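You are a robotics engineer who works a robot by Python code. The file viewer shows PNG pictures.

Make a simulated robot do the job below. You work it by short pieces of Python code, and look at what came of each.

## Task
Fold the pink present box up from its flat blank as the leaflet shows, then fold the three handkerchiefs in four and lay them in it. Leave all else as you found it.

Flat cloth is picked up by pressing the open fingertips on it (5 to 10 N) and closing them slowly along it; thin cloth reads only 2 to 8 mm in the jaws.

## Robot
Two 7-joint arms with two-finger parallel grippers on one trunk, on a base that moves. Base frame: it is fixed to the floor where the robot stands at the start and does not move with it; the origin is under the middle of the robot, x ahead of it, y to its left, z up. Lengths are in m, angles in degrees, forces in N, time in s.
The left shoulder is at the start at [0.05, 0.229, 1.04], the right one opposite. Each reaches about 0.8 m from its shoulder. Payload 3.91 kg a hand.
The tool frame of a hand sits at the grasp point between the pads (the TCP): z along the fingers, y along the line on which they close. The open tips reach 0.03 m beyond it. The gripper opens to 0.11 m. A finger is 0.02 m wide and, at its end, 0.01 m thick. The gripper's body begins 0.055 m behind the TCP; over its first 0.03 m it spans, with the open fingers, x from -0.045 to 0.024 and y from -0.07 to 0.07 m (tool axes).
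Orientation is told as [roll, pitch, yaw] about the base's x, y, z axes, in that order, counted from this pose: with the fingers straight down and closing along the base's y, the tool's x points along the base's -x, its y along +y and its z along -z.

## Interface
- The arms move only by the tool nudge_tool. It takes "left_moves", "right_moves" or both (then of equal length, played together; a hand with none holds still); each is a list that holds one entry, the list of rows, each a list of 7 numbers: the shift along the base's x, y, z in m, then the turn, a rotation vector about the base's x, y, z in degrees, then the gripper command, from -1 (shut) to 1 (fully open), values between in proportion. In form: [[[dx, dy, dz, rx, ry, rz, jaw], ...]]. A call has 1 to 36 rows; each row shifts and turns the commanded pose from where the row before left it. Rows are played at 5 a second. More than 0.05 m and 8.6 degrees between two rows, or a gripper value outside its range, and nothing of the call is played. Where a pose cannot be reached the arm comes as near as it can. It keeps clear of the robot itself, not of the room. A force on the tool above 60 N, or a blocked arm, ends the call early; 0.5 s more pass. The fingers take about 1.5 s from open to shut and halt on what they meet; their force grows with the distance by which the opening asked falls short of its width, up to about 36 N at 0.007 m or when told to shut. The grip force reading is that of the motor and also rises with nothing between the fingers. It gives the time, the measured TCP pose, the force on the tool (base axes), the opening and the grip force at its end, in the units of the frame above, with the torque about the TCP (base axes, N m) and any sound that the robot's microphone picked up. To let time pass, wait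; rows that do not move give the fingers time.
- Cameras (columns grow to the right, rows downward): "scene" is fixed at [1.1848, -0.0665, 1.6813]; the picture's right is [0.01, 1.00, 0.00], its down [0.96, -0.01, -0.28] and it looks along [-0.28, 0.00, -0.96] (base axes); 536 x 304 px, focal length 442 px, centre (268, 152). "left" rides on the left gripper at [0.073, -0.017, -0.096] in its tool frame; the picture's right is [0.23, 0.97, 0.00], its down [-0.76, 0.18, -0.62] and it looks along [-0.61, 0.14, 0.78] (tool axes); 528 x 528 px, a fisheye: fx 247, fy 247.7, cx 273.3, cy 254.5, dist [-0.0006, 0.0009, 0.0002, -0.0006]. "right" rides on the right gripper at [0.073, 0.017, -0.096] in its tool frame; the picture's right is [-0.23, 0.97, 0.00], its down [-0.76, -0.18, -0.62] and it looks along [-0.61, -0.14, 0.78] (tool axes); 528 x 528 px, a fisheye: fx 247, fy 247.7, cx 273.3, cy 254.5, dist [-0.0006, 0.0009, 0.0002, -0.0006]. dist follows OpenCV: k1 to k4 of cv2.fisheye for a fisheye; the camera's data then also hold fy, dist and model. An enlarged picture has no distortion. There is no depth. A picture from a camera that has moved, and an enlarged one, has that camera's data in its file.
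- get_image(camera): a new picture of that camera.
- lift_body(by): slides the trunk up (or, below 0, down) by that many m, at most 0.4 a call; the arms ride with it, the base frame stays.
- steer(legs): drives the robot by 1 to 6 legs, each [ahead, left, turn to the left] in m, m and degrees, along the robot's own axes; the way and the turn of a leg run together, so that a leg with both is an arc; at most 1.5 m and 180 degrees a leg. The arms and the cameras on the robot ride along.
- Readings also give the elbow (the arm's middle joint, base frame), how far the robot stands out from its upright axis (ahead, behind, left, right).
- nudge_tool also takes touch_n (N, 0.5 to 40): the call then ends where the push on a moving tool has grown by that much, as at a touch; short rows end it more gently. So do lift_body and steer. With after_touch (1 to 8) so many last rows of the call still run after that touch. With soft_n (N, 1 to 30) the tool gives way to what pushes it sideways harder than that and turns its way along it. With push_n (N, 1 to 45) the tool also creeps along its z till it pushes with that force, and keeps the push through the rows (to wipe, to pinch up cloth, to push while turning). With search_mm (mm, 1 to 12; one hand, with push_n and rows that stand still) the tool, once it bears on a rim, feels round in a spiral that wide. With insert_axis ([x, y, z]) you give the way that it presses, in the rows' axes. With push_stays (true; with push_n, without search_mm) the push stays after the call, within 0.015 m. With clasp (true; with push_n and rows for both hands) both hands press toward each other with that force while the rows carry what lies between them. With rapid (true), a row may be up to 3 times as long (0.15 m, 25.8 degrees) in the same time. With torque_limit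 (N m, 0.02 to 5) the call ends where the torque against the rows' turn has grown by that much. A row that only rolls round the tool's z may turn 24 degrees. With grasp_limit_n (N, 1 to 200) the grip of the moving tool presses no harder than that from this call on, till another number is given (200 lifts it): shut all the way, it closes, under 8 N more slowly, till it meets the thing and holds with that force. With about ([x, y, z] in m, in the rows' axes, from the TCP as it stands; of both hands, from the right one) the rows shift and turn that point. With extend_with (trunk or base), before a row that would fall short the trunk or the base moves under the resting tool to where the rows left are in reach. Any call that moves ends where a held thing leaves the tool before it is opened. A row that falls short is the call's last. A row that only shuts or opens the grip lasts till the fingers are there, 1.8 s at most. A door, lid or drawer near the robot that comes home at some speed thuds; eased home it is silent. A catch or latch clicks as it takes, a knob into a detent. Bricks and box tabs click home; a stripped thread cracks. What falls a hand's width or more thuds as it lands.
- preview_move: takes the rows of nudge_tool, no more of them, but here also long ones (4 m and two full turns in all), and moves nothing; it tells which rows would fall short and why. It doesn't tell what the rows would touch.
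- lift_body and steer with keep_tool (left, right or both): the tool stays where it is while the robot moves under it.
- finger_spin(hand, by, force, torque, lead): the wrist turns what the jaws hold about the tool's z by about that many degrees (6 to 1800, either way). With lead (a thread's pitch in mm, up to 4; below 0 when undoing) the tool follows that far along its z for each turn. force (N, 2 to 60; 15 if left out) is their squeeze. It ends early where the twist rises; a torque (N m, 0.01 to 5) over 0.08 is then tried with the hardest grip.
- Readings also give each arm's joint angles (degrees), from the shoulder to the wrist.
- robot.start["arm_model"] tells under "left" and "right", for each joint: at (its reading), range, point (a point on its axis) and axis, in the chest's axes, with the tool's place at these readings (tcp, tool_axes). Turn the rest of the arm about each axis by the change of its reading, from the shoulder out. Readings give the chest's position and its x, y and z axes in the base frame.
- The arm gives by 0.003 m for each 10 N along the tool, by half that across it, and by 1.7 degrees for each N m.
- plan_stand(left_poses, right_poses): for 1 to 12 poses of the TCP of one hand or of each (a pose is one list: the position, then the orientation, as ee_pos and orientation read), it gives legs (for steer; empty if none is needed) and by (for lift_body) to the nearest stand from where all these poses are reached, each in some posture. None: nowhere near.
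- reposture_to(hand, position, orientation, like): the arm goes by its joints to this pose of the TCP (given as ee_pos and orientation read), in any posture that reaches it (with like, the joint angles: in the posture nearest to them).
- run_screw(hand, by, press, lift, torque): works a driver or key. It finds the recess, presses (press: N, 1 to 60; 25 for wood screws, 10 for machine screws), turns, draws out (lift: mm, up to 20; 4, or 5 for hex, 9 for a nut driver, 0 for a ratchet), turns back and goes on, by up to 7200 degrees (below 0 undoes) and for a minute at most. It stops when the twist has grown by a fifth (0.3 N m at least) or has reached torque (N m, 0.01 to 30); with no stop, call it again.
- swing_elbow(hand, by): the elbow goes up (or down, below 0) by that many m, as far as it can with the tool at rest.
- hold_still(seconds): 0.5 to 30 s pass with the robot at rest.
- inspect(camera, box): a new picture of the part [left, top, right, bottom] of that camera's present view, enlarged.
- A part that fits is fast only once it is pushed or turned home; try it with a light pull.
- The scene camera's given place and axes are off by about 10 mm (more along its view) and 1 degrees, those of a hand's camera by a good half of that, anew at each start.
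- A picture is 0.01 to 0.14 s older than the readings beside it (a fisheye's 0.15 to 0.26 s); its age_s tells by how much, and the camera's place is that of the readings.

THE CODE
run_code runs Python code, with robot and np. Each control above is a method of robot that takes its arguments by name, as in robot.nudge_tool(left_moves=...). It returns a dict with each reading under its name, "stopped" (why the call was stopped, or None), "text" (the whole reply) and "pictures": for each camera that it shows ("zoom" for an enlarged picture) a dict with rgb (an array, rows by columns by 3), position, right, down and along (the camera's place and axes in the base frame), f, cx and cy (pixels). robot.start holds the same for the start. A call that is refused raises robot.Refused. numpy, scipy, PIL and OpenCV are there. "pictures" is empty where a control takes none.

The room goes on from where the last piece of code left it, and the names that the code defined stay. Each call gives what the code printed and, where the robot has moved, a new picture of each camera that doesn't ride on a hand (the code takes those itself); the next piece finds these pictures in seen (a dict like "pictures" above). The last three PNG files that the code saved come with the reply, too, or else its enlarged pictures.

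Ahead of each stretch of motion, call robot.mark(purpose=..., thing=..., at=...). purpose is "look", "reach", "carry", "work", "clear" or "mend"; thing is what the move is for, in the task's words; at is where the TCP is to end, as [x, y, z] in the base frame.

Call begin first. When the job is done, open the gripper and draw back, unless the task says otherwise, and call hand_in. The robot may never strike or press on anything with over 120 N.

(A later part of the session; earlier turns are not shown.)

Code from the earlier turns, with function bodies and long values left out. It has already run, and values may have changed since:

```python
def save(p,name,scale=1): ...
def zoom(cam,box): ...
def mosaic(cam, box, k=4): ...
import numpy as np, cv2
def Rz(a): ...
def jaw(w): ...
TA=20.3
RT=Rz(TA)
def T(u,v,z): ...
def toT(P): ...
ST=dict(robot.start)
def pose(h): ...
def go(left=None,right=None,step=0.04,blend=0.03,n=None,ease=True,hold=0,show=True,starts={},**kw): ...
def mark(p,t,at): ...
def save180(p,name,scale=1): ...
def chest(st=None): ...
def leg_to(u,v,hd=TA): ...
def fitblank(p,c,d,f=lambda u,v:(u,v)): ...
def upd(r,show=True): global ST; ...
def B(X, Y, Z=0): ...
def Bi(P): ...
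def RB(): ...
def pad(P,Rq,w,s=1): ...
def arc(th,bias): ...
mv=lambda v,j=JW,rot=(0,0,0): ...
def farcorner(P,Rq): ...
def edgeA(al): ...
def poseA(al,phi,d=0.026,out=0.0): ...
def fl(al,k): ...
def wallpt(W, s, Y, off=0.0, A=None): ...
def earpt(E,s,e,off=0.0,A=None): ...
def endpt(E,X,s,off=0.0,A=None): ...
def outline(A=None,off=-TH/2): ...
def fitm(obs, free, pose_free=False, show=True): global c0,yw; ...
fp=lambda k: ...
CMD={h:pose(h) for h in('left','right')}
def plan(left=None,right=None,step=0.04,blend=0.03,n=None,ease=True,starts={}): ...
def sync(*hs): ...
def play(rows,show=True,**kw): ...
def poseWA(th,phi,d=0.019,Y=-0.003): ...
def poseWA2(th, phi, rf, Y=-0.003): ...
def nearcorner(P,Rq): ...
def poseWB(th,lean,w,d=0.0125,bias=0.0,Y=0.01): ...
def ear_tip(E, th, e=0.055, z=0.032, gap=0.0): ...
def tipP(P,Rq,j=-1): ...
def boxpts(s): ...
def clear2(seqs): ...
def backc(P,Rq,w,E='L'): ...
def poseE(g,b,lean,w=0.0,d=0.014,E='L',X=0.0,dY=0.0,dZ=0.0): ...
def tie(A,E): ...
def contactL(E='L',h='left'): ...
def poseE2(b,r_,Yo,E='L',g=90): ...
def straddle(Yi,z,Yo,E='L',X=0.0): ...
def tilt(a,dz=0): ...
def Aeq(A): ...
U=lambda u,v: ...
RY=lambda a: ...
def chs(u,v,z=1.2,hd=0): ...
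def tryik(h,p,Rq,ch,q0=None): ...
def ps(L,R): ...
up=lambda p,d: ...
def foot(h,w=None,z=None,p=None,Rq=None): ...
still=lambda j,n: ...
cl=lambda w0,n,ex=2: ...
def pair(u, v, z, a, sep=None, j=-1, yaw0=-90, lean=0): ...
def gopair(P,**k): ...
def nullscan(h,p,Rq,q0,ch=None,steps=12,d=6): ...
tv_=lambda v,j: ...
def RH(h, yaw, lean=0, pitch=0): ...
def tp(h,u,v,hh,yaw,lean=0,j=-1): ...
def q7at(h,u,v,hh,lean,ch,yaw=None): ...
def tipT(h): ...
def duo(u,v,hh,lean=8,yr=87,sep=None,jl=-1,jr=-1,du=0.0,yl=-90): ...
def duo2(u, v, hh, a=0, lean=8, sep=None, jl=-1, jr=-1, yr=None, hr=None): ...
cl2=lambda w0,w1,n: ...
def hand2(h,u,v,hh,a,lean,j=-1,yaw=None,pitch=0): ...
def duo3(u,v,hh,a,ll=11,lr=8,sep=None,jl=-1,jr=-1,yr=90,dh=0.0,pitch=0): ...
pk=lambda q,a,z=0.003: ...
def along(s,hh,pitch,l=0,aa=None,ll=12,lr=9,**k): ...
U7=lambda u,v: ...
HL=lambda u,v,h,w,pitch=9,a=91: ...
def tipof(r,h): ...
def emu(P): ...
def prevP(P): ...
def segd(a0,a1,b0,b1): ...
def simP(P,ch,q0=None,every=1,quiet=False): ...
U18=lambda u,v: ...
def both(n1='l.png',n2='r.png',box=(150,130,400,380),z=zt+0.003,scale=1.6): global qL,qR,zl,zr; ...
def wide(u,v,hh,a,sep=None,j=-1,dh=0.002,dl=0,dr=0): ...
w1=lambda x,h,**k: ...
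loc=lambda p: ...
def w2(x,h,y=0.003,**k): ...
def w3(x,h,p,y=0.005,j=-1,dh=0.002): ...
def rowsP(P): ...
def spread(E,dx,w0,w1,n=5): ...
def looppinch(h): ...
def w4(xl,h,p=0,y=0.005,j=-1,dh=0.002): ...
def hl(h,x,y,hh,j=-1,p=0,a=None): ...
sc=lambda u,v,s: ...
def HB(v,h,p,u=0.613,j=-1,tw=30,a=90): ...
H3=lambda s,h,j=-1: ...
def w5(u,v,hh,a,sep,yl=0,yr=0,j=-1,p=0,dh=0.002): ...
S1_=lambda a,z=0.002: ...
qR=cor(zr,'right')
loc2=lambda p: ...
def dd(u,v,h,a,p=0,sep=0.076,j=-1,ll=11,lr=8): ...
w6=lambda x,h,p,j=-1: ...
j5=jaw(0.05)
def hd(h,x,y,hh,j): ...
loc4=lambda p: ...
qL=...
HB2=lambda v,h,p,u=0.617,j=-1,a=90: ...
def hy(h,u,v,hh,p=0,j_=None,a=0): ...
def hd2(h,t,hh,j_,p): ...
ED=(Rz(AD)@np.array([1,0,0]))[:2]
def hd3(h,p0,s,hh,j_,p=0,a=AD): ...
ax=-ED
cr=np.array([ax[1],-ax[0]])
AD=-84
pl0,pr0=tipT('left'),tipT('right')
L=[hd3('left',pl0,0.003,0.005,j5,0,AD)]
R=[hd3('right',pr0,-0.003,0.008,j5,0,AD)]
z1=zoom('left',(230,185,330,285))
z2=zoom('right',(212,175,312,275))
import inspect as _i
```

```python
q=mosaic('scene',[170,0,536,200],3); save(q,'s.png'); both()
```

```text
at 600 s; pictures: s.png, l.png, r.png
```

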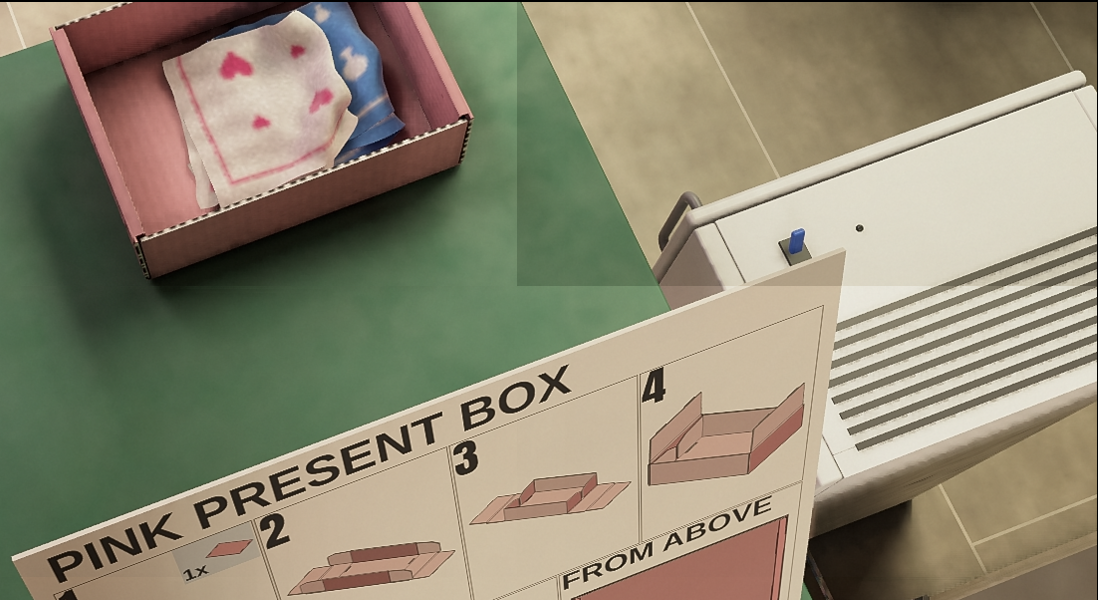

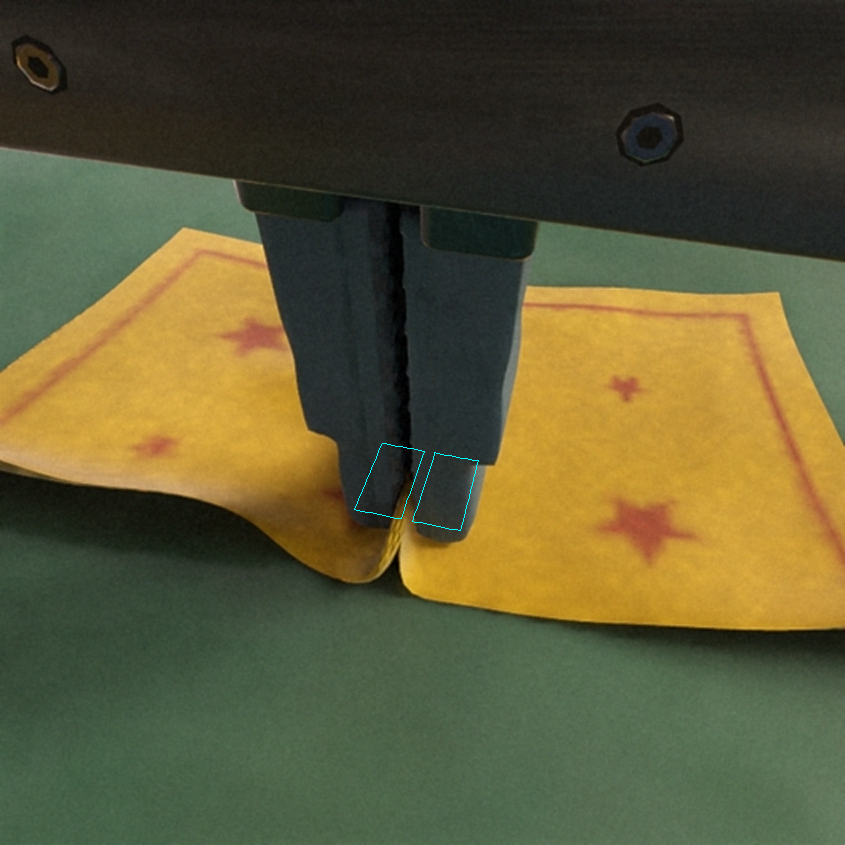

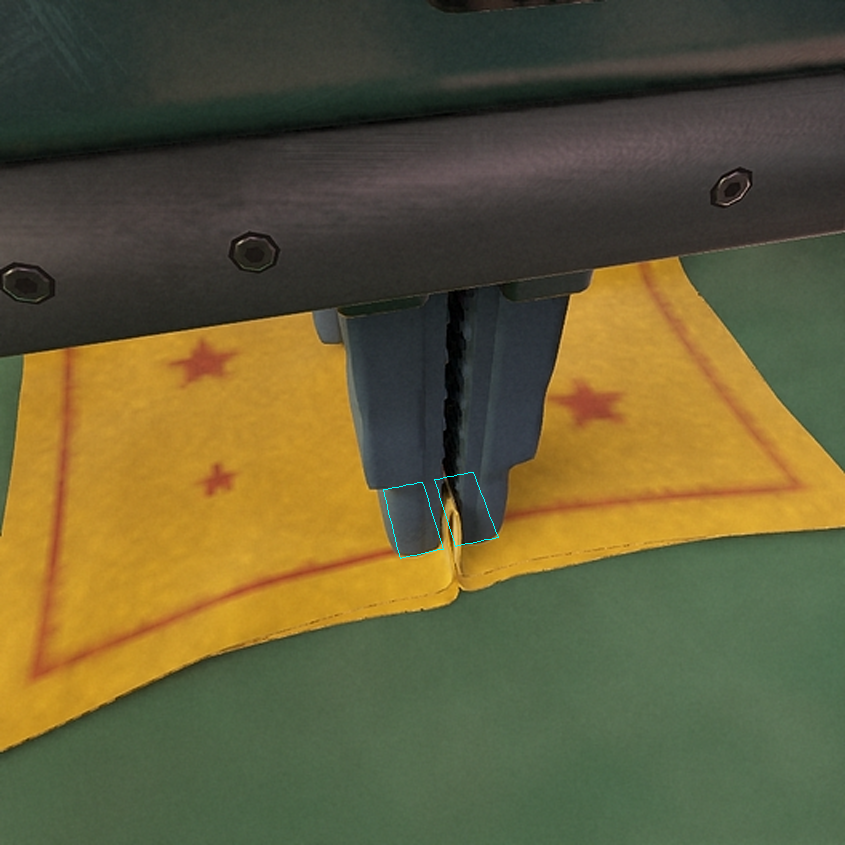

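```python
cm=(tipT('left')[:2]+tipT('right')[:2])/2; SD=float(np.linalg.norm(tipT('left')[:2]-tipT('right')[:2]))-0.002
print(cm,SD,{h:(toT(CMD[h][0]-pose(h)[0])*1000).round(1) for h in CMD})
P1=[dd(*cm,0.03,-84,sep=SD),dd(*cm,0.10,-80,sep=SD),dd(0.635,-0.825,0.15,-62,4,sep=SD)]
Qa=[dd(0.56,-0.805,0.155,-38,15,sep=SD),dd(0.475,-0.79,0.138,-16,23,sep=SD),dd(0.468,-0.79,0.085,-13,25,sep=SD)]
Qb=[dd(0.485,-0.79,0.062,-13,25,sep=SD),dd(0.52,-0.792,0.048,-14,23,sep=SD),dd(0.58,-0.80,0.035,-17,18,sep=SD),dd(0.64,-0.815,0.021,-22,13,sep=SD),dd(0.665,-0.825,0.014,-24,10,sep=SD)]
r=prevP(P1+Qa+Qb)
rows,seqs=gopair(P1,step=0.022); print(len(rows['left']),clear2(seqs).min())
```

```text
[ 0.6718 -0.8393] 0.07875067809450127 {'left': array([0., 0., 0.]), 'right': array([0., 0., 0.])}
every row is in reach
12 0.015435095898264523
at 600 s; pictures: scene
```

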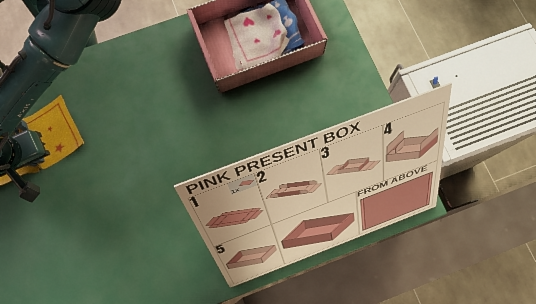

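```python
mark('work','yellow handkerchief: second fold, lift by the middle',P1[-1][0][0])
r=play(rows); sync()
print(tipT('left'),tipT('right'),ST['left_width'],ST['right_width'])
both(box=(100,100,450,450))
```

```text
t 603.0 stopped: None
  left T [ 0.6743 -0.8054  0.9784] ori [-4.5, -11.1, -130.8] F [ 1.  -0.8 -0.2] M [ 0.08  0.18 -0.05] w 0.0023 g 36.2 q [ 93  28 -99 103 102 -84 -78]
  right T [ 0.5983 -0.8465  0.9818] ori [3.8, -7.8, 47.5] F [0.4 0.5 0. ] M [-0.04  0.04 -0.05] w 0.0028 g 35.7 q [  84   14  -90  119 -103   86 -103]
  cmd-meas mm {'left': [0.5, -0.4, 3.6], 'right': [-0.3, -0.1, 3.4]}
[ 0.6691 -0.806   0.1464] [ 0.6005 -0.8435  0.1496] 0.0023 0.0028
at 603 s; pictures: scene, l.png, r.png
```

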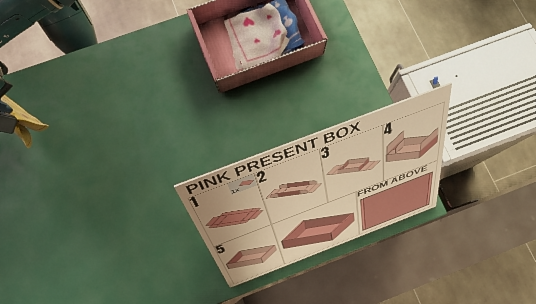

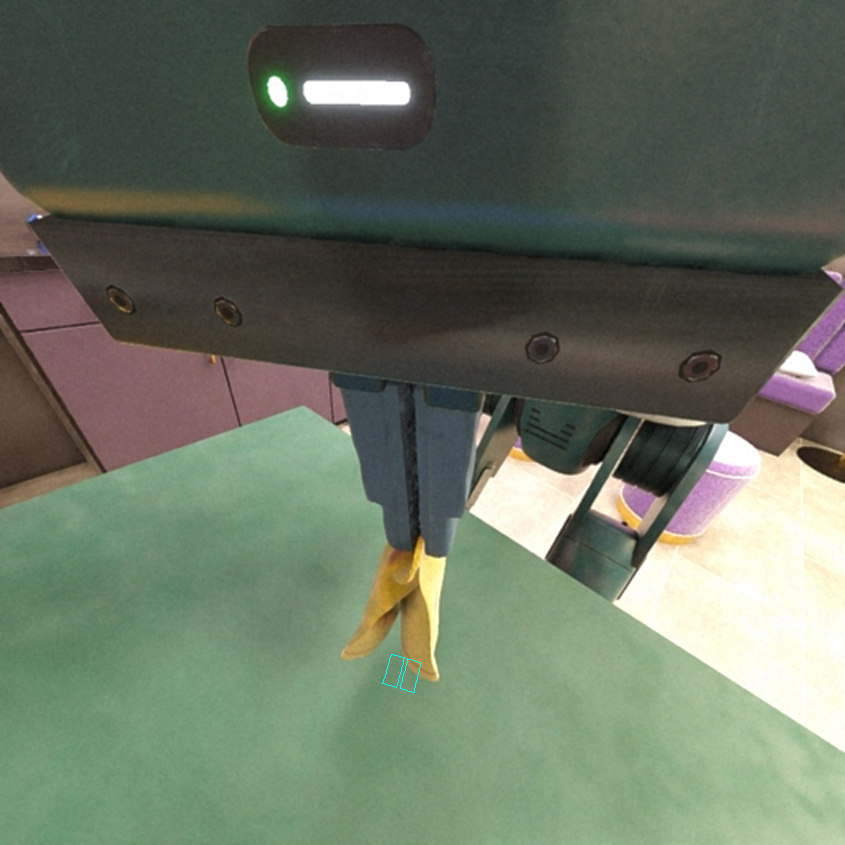

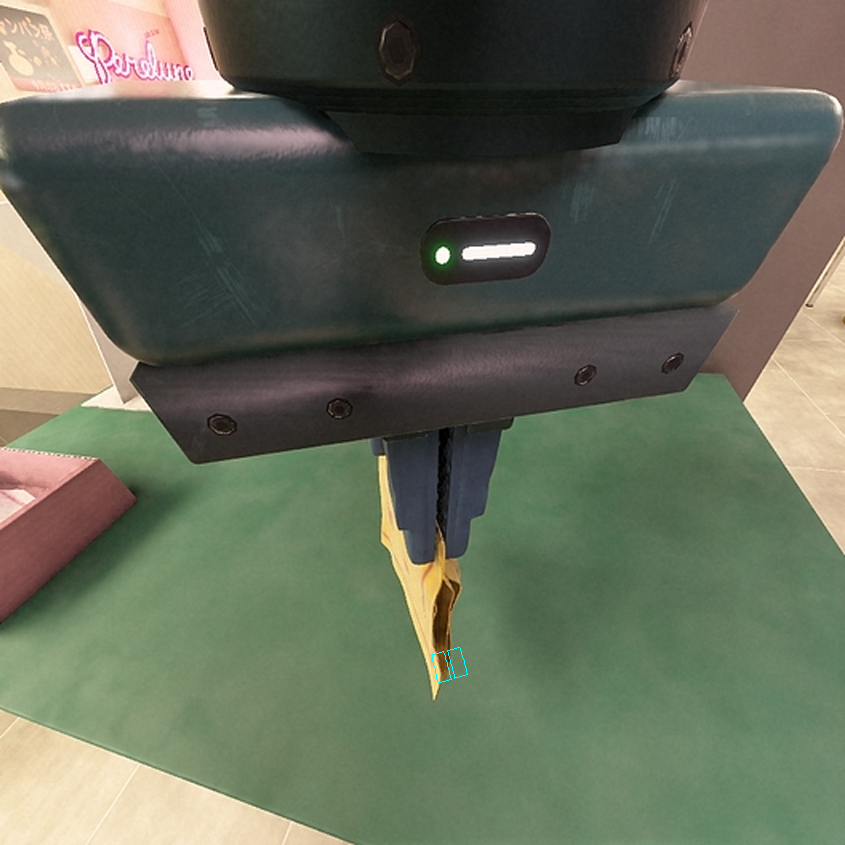

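```python
rows,seqs=gopair(Qa,step=0.026); print(len(rows['left']),clear2(seqs).min())
mark('work','yellow handkerchief: second fold, lay it over',Qa[-1][0][0])
r=play(rows)
both(box=(100,150,450,500))
```

```text
16 0.013910904389940805
t 606.7 stopped: None
  left T [ 0.4874 -0.7502  0.9146] ori [-25.4, -10.1, -77.6] F [ 0.4 -4.9  0.1] M [-0.01  0.13 -0.04] w 0.0023 g 36.4 q [  85   44 -112  134   98  -69  -16]
  right T [ 0.4677 -0.8335  0.918 ] ori [25.3, -7.4, 94.1] F [ 0.8  4.5 -0.2] M [ 0.05  0.01 -0.03] w 0.0028 g 35.8 q [  68   15  -95  123  -96   73 -150]
  cmd-meas mm {'left': [0.6, 0.9, 0.1], 'right': [0.9, -0.6, -0.1]}
at 607 s; pictures: scene, l.png, r.png
```

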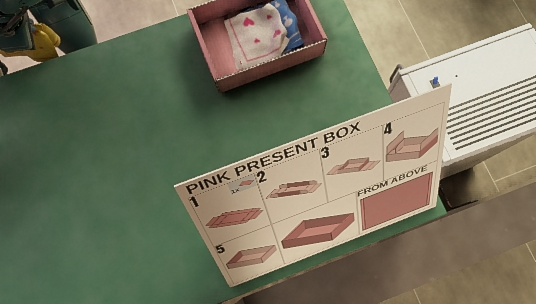

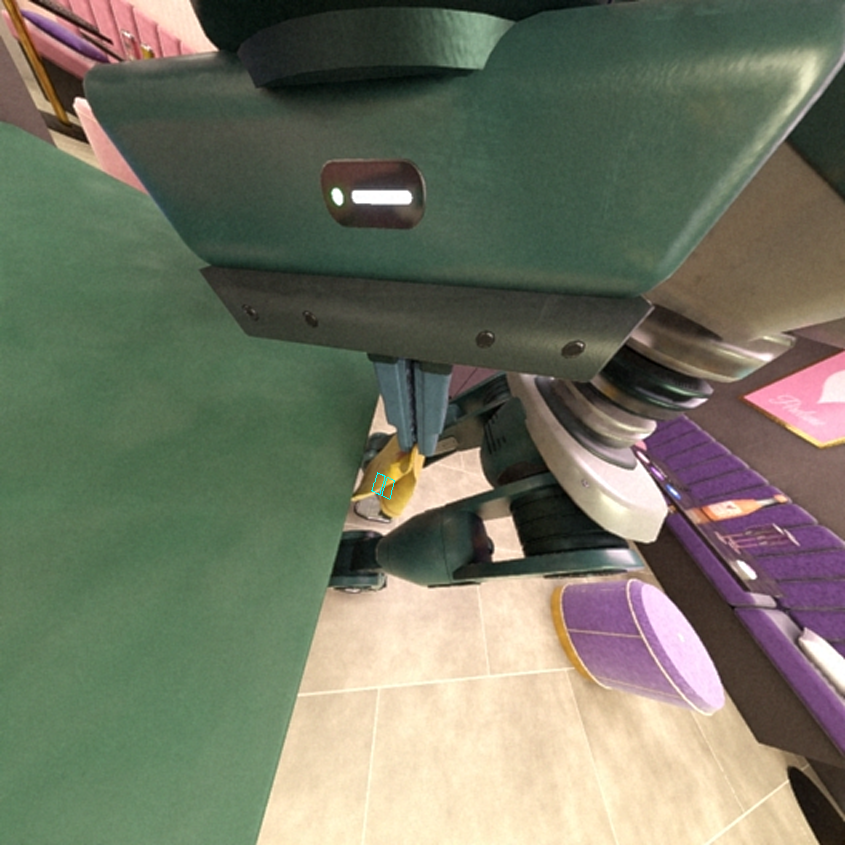

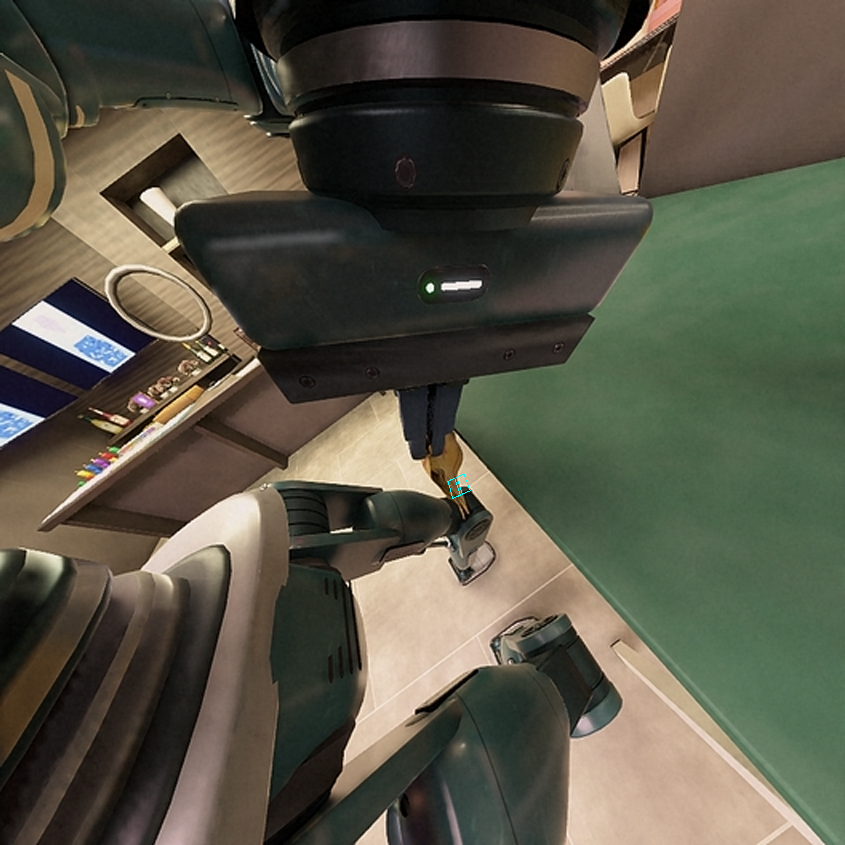

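```python
both(box=(200,290,330,420))
q=mosaic('scene',[0,0,110,90],6); save(q,'s.png')
```

```text
at 607 s; pictures: l.png, r.png, s.png
```

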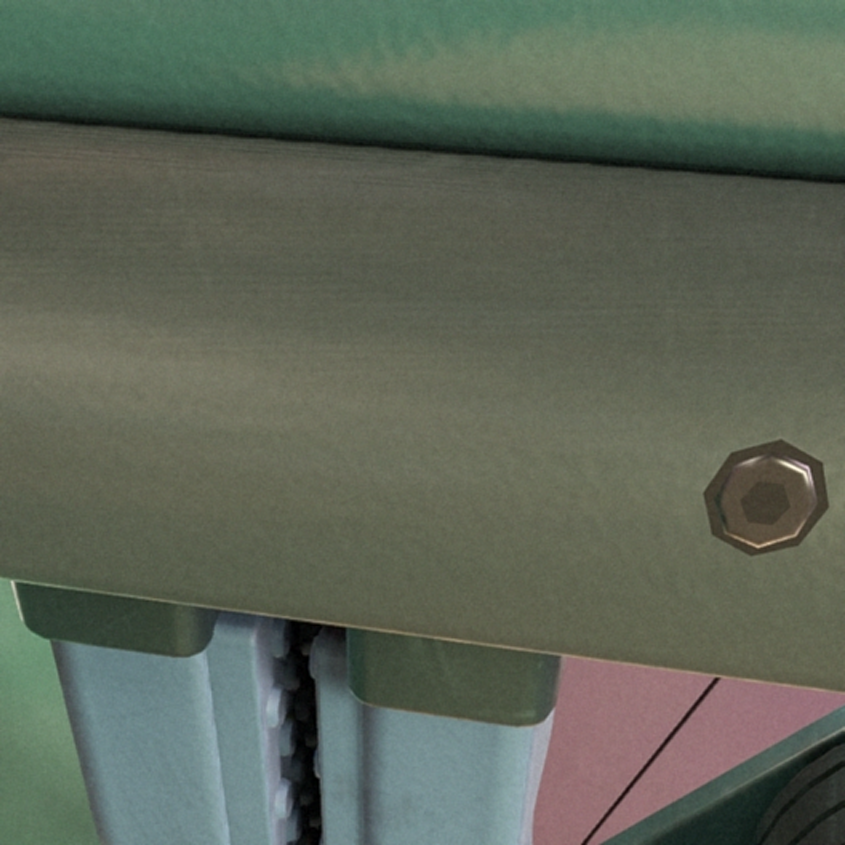

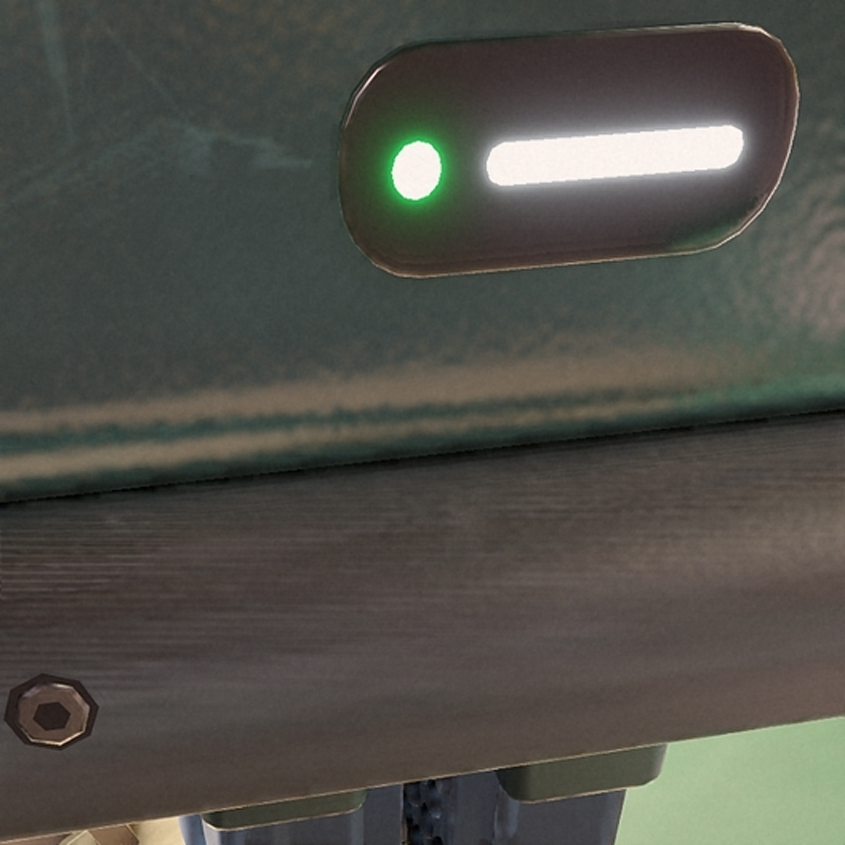

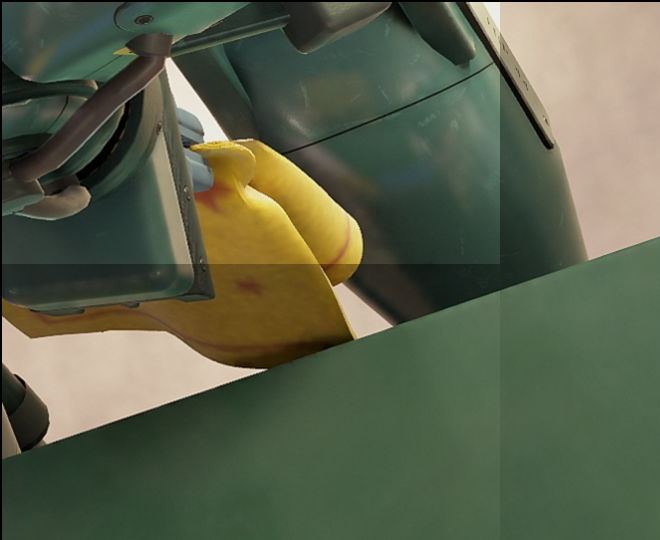

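```python
SD-=0.0015
Qb=[dd(0.485,-0.79,0.062,-13,25,sep=SD),dd(0.52,-0.792,0.048,-14,23,sep=SD),dd(0.58,-0.80,0.035,-17,18,sep=SD),dd(0.64,-0.815,0.021,-22,13,sep=SD),dd(0.665,-0.825,0.014,-24,10,sep=SD)]
rows,seqs=gopair(Qb,step=0.016); print(len(rows['left']),clear2(seqs).min())
mark('work','yellow handkerchief: second fold, lay it over',Qb[-1][0][0])
r=play(rows)
both(box=(120,80,420,380))
```

```text
16 0.014976046006024497
t 610.7 stopped: None
  left T [ 0.6863 -0.7877  0.8454] ori [-10.2, -11.1, -91.4] F [ 0.  -2.9  0. ] M [ 0.03  0.18 -0.03] w 0.0023 g 35.8 q [  81   28 -109   93   96  -67  -50]
  right T [ 0.6514 -0.8651  0.8485] ori [10.3, -7.9, 85.4] F [1.1 2.7 0.3] M [0.01 0.07 0.  ] w 0.0028 g 36.0 q [  70   20  -97   99 -103   70 -166]
  cmd-meas mm {'left': [0.2, 0.7, 0.3], 'right': [0.4, -0.1, 0.4]}
at 611 s; pictures: scene, l.png, r.png
```

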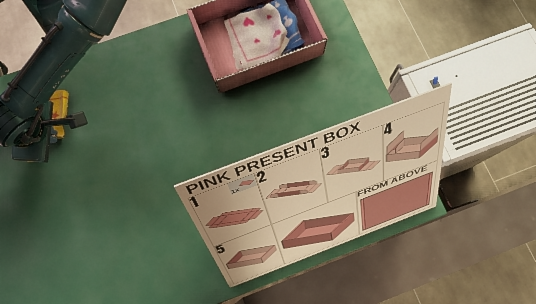

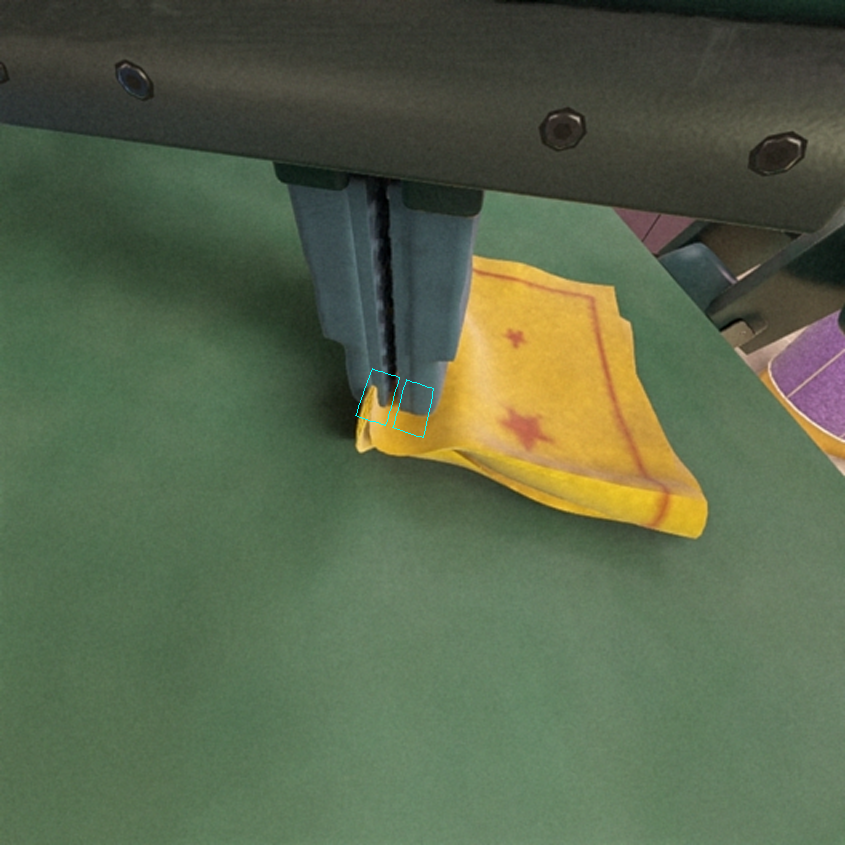

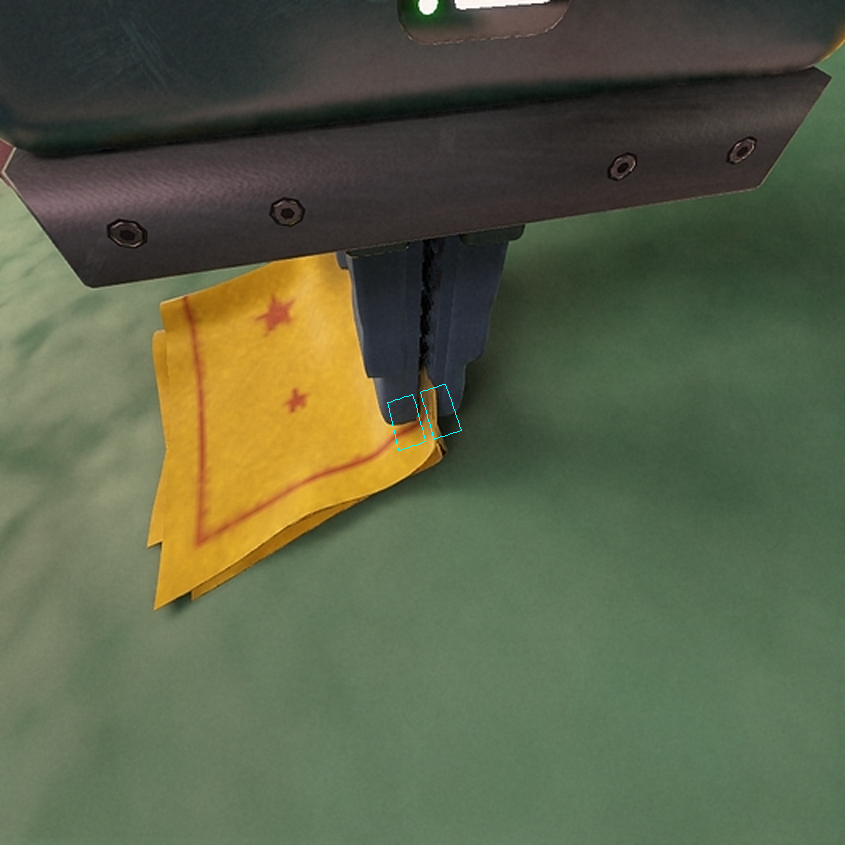

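```python
qB=mosaic('scene',[170,0,350,110],5); save(qB,'b.png')
```

```text
at 611 s; pictures: b.png
```

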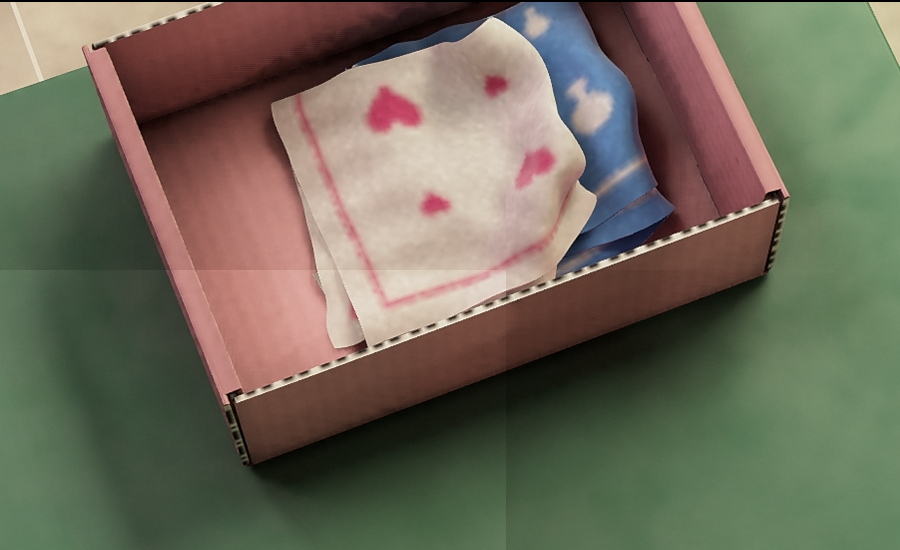

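```python
print(chest())
def chB(u,v,hd=TA,z=1.1975): return (T(u,v,z),Rz(hd))
def boxpath(a,v0=-0.365):
    E=(Rz(a)@np.array([1,0,0]))[:2]; C=np.array([0.662,v0+0.05*E[1]])
    out=[]
    for s,h,p in [(-0.185,0.165,20),(-0.185,0.125,23),(-0.16,0.10,23),(-0.125,0.088,22),(-0.085,0.074,18),(-0.04,0.052,13),(0,0.035,10)]:
        out.append(dd(*(C+s*E),h,a,p,sep=SD))
    return out
for (ub,vb,dh,a) in [(0.27,-0.48,0,-10),(0.25,-0.50,0,-10),(0.25,-0.50,10,0),(0.25,-0.50,10,-5),(0.27,-0.55,0,-5)]:
    print('base',ub,vb,dh,'a',a); simP(boxpath(a),chB(ub,vb,TA+dh),every=3)
```

```text
(array([ 0.5697, -0.7233,  1.1975]), array([[ 0.9393, -0.343 ,  0.    ],
       [ 0.343 ,  0.9393,  0.    ],
       [ 0.    ,  0.    ,  1.    ]]))
base 0.27 -0.48 0 a -10
0 [  99   61 -107  140  109  -79  -24] [  77    3  -84  115  -87   83 -148] err 0.000 0.000 ff,fh,hf,hh [0.148 0.146 0.146 0.119] hands 0.015
3 [  90   51 -111  122  103  -73  -33] [  70    8  -90  103  -90   78 -165] err 0.000 0.000 ff,fh,hf,hh [0.148 0.146 0.146 0.119] hands 0.015
5 [  86   44 -111  108   98  -68  -39] [  78    8 -100   93  -90   70 -172] err 0.000 0.013 ff,fh,hf,hh [0.148 0.146 0.146 0.119] hands 0.015
6 [  84   40 -110  100   97  -66  -43] [  79    8 -103   86  -90   67 -172] err 0.000 0.032 ff,fh,hf,hh [0.148 0.146 0.147 0.119] hands 0.015
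base 0.25 -0.5 0 a -10
0 [ 100   64 -107  136  110  -81  -30] [  77    1  -84  108  -86   83 -152] err 0.000 0.000 ff,fh,hf,hh [0.148 0.146 0.146 0.119] hands 0.015
3 [  90   53 -111  118  105  -75  -38] [  71    5  -89   96  -89   79 -169] err 0.000 0.000 ff,fh,hf,hh [0.148 0.146 0.146 0.119] hands 0.015
4 [  89   50 -111  112  103  -73  -41] [  73    5  -92   91  -90   77 -172] err 0.000 0.007 ff,fh,hf,hh [0.148 0.146 0.146 0.119] hands 0.015
5 [  87   45 -110  104  100  -69  -45] [  76    4  -97   85  -90   72 -172] err 0.000 0.025 ff,fh,hf,hh [0.148 0.146 0.147 0.119] hands 0.015
6 [  85   41 -110   96   99  -67  -48] [  77    3 -100   78  -90   70 -172] err 0.000 0.046 ff,fh,hf,hh [0.148 0.146 0.147 0.119] hands 0.015
base 0.25 -0.5 10 a 0
0 [  98   49 -104  131  111  -77  -21] [  79   13  -85  117  -83   82 -156] err 0.000 0.000 ff,fh,hf,hh [0.148 0.146 0.146 0.119] hands 0.015
3 [  88   41 -108  112  107  -74  -32] [  68   16  -85  103  -90   83 -172] err 0.000 0.005 ff,fh,hf,hh [0.148 0.146 0.146 0.119] hands 0.015
4 [  87   38 -108  106  104  -72  -35] [  72   16  -90   98  -90   79 -172] err 0.000 0.023 ff,fh,hf,hh [0.148 0.146 0.146 0.119] hands 0.015
5 [  85   34 -108   98  101  -69  -39] [  76   15  -96   92  -90   73 -172] err 0.000 0.042 ff,fh,hf,hh [0.148 0.146 0.146 0.119] hands 0.015
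6 [  83   30 -107   89  100  -68  -44] [  77   14  -99   84  -90   70 -172] err 0.000 0.062 ff,fh,hf,hh [0.148 0.146 0.146 0.119] hands 0.015
base 0.25 -0.5 10 a -5
0 [  98   49 -104  129  112  -79  -28] [  78   12  -84  116  -86   82 -150] err 0.000 0.000 ff,fh,hf,hh [0.148 0.146 0.146 0.119] hands 0.015
3 [  89   40 -108  111  107  -76  -37] [  71   16  -89  104  -89   78 -168] err 0.000 0.000 ff,fh,hf,hh [0.148 0.146 0.146 0.119] hands 0.015
4 [  87   36 -108  104  105  -74  -41] [  73   17  -91  100  -90   76 -172] err 0.000 0.002 ff,fh,hf,hh [0.148 0.146 0.146 0.119] hands 0.015
5 [  85   33 -108   96  101  -71  -45] [  78   16  -98   94  -90   71 -172] err 0.000 0.021 ff,fh,hf,hh [0.148 0.146 0.146 0.119] hands 0.015
6 [  83   28 -107   87  101  -69  -49] [  78   15 -101   87  -90   68 -172] err 0.000 0.041 ff,fh,hf,hh [0.148 0.146 0.147 0.119] hands 0.015
base 0.27 -0.55 0 a -5
0 [ 102   77 -109  141  108  -84  -32] [  77   -8  -85  101  -86   84 -155] err 0.000 0.000 ff,fh,hf,hh [0.148 0.146 0.146 0.119] hands 0.015
3 [  92   65 -114  124  103  -75  -39] [  70   -5  -90   89  -89   80 -172] err 0.000 0.000 ff,fh,hf,hh [0.148 0.146 0.146 0.119] hands 0.015
4 [  91   61 -114  118  101  -72  -42] [  72   -4  -92   84  -90   79 -172] err 0.000 0.016 ff,fh,hf,hh [0.148 0.146 0.146 0.119] hands 0.015
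5 [  88   56 -113  110   98  -68  -45] [  75   -5  -97   78  -90   74 -172] err 0.000 0.036 ff,fh,hf,hh [0.148 0.146 0.147 0.119] hands 0.015
6 [  86   52 -113  102   98  -65  -48] [  76   -6  -99   70  -90   72 -172] err 0.000 0.057 ff,fh,hf,hh [0.149 0.146 0.147 0.119] hands 0.015
at 611 s; pictures: none, as the robot has not moved
```

```python
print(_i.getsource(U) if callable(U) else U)
A4=-24; E4=(Rz(A4)@np.array([1,0,0]))[:2]; D4=(Rz(A4)@np.array([0,1,0]))[:2]; C4=(tipT('left')[:2]+tipT('right')[:2])/2
loc4=lambda p:np.array([(p-C4)@E4,(p-C4)@D4]).round(4)
for nm,q,pts in(('L',qL,[(700,537,0.002),(706,500,0.012),(360,450,0.012),(613,286,0.008),(632,320,0.002)]),('R',qR,[(156,608,0.008),(148,546,0.004),(192,599,0.002),(443,455,0.008),(160,302,0.012),(153,333,0.004)])):
    for x,y,z in pts: print(nm,x,y,loc4(pk(q,U(x,y),z)))
```

```text
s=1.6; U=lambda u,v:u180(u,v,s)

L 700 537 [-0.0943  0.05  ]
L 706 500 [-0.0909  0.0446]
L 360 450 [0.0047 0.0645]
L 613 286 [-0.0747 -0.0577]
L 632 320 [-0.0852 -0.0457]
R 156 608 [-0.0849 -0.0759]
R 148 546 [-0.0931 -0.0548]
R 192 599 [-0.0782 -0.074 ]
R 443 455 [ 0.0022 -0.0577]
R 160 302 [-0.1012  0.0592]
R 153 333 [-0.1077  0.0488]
at 611 s; pictures: none, as the robot has not moved
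```

```python
UB=0.624
P2=[dd(0.655,-0.83,0.06,-28,6,sep=SD),dd(0.64,-0.86,0.125,-50,0,sep=SD),dd(UB,-0.92,0.145,-90,-6,sep=SD)]
q0=simP(P2,None); r=prevP(P2)
def Bpath(dv=0): return [dd(UB,v+dv,h,-90,p,sep=SD) for v,h,p in [(-0.48,0.145,-6),(-0.468,0.115,-16),(-0.435,0.098,-21),(-0.39,0.088,-21),(-0.345,0.078,-18),(-0.305,0.066,-14),(-0.285,0.045,-10)]]
simP(Bpath(),chB(0.284,-0.435),q0)
```

```text
0 [  87   31 -108  102   96  -68  -49] [  73   21  -94  109 -106   76 -153] err 0.000 0.000 ff,fh,hf,hh [0.148 0.146 0.146 0.119] hands 0.015
1 [  92   27 -103  105   99  -73  -65] [  79   22  -90  122 -108   88 -120] err 0.000 0.000 ff,fh,hf,hh [0.148 0.146 0.146 0.119] hands 0.015
2 [  91   12  -98   93  103  -78 -101] [  80   19  -88  127 -104  103  -74] err 0.000 0.000 ff,fh,hf,hh [0.144 0.144 0.141 0.119] hands 0.015
every row is in reach
0 [  91   11  -98   93  103  -79 -101] [  80   20  -88  128 -104  103  -73] err 0.000 0.000 ff,fh,hf,hh [0.144 0.144 0.141 0.119] hands 0.015
1 [  85   19  -97   99   99  -69 -106] [  80   10  -95  119 -105  107  -72] err 0.000 0.000 ff,fh,hf,hh [0.143 0.143 0.139 0.119] hands 0.015
2 [  82   28  -97  103   98  -64 -111] [  79    0  -99  109 -104  108  -72] err 0.000 0.000 ff,fh,hf,hh [0.141 0.141 0.139 0.119] hands 0.015
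3 [  81   36  -98  106   98  -64 -116] [  77   -8  -99   99 -105  107  -73] err 0.000 0.000 ff,fh,hf,hh [0.138 0.138 0.14  0.119] hands 0.015
4 [  81   41 -100  108   97  -66 -120] [  75  -14  -98   91 -108  105  -76] err 0.000 0.000 ff,fh,hf,hh [0.134 0.134 0.142 0.119] hands 0.015
5 [  82   45 -102  108   96  -68 -122] [  72  -18  -97   84 -111  102  -78] err 0.000 0.000 ff,fh,hf,hh [0.131 0.131 0.144 0.119] hands 0.015
6 [  81   45 -104  107   93  -69 -122] [  69  -19  -98   81 -115   98  -79] err 0.000 0.000 ff,fh,hf,hh [0.13  0.13  0.145 0.119] hands 0.015
at 611 s; pictures: scene
```

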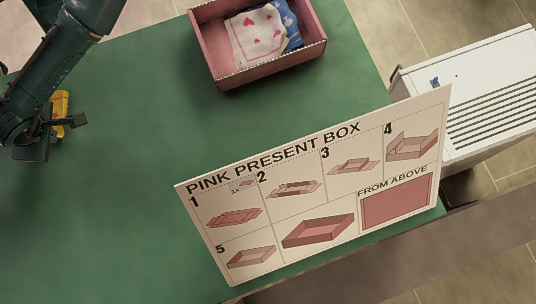

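```python
P2=[dd(0.655,-0.835,0.06,-28,6,sep=SD),dd(0.64,-0.875,0.125,-50,0,sep=SD),dd(UB,-0.95,0.145,-90,-6,sep=SD)]
q0=simP(P2,None); r=prevP(P2)
simP(Bpath(),chB(0.284,-0.405),q0,every=6)
rows,seqs=gopair(P2,step=0.026); print(len(rows['left']),clear2(seqs).min())
mark('carry','yellow handkerchief, folded in four, to the box',P2[-1][0][0])
r=play(rows)
both(box=(130,60,410,340))
```

```text
0 [  86   30 -108  102   96  -68  -49] [  73   22  -94  109 -106   76 -154] err 0.000 0.000 ff,fh,hf,hh [0.148 0.146 0.146 0.119] hands 0.015
1 [  92   24 -102  103   99  -73  -63] [  79   25  -90  124 -108   88 -121] err 0.000 0.000 ff,fh,hf,hh [0.148 0.146 0.146 0.119] hands 0.015
2 [  91    6  -97   88  103  -79 -100] [  80   25  -88  132 -105  102  -76] err 0.000 0.000 ff,fh,hf,hh [0.145 0.144 0.143 0.119] hands 0.015
every row is in reach
0 [  91    6  -97   88  103  -79 -100] [  80   26  -88  132 -104  102  -76] err 0.000 0.000 ff,fh,hf,hh [0.145 0.144 0.142 0.119] hands 0.015
6 [  81   40 -104  106   92  -68 -118] [  69  -13  -98   89 -116   98  -77] err 0.000 0.000 ff,fh,hf,hh [0.134 0.134 0.144 0.119] hands 0.015
18 0.009811168297489034
t 615.1 stopped: None
  left T [ 0.6677 -0.9475  0.9768] ori [6.4, -11.0, -160.7] F [ 0.9 -0.5 -0.3] M [0.06 0.15 0.  ] w 0.0023 g 35.7 q [  90    6  -96   88  102  -79 -100]
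  right T [ 0.5821 -0.9476  0.98  ] ori [-5.9, -7.8, 21.4] F [-0.1  0.6 -0.3] M [-0.08 -0.    0.01] w 0.0028 g 35.6 q [  82   26  -90  132 -104  100  -76]
  cmd-meas mm {'left': [-0.3, 0.0, 0.1], 'right': [-0.2, 0.2, 0.1]}
at 615 s; pictures: scene, l.png, r.png
```

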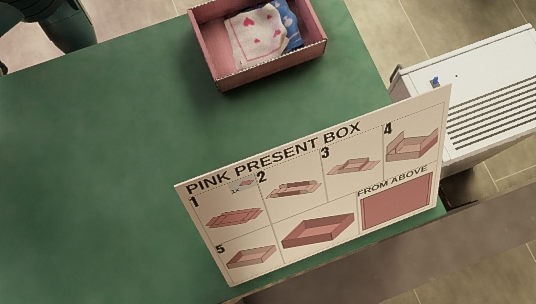

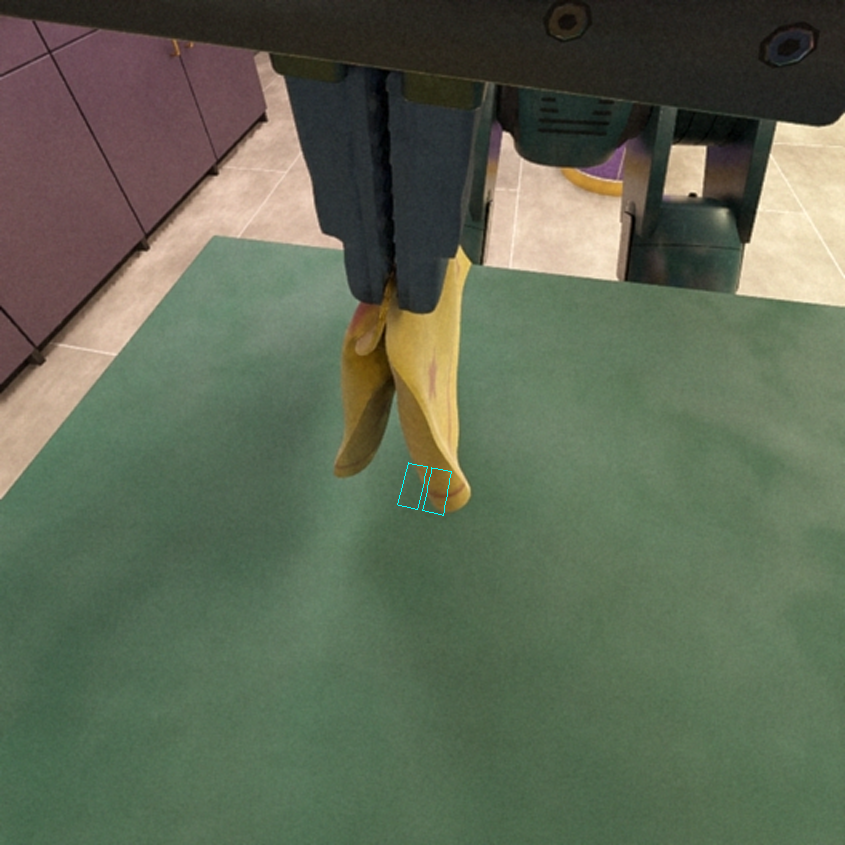

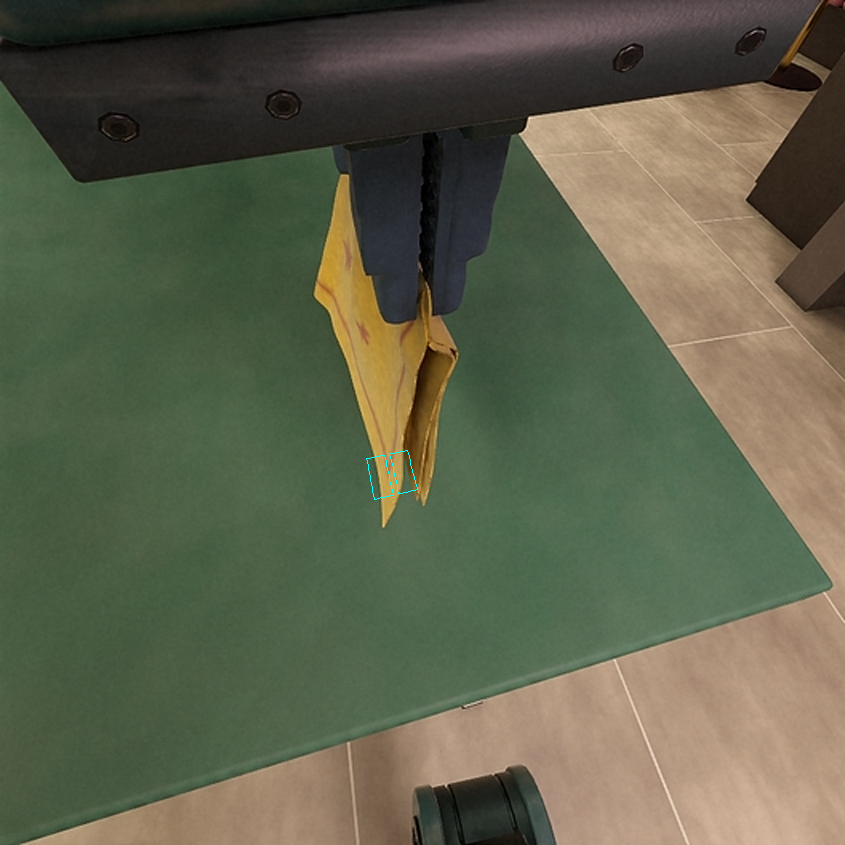

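```python
leg=leg_to(0.284,-0.407); print(leg)
mark('carry','yellow handkerchief, folded in four, to the box',CMD['left'][0]+RT@np.array([0,0.468,0]))
upd(robot.steer(legs=[leg])); sync()
print(ST['robot x, y, heading'],toT(np.r_[ST['robot x, y, heading'][:2],0]),tipT('left'),tipT('right'))
both(box=(100,50,440,390))
qB=mosaic('scene',[130,0,350,130],4); save(qB,'b.png')
```

```text
[0.00047305249565778544, 0.46837790163118775, -0.09999999999999787]
t 619.6 stopped: None
  left T [ 0.6705 -0.4803  0.9768] ori [6.4, -11.0, -160.7] F [ 0.9 -0.5 -0.1] M [0.07 0.13 0.01] w 0.0023 g 36.2 q [  90    6  -96   89  102  -79 -100]
  right T [ 0.5853 -0.4805  0.9795] ori [-5.9, -7.8, 21.4] F [-0.1  0.4  0. ] M [-0.05  0.01  0.02] w 0.0028 g 35.9 q [  82   26  -90  132 -104  100  -76]
[0.4117, -0.2821, 19.8] [ 0.2883 -0.4074  0.    ] [ 0.6657 -0.483   0.1449] [ 0.5887 -0.483   0.1474]
at 620 s; pictures: scene, l.png, r.png, b.png
```

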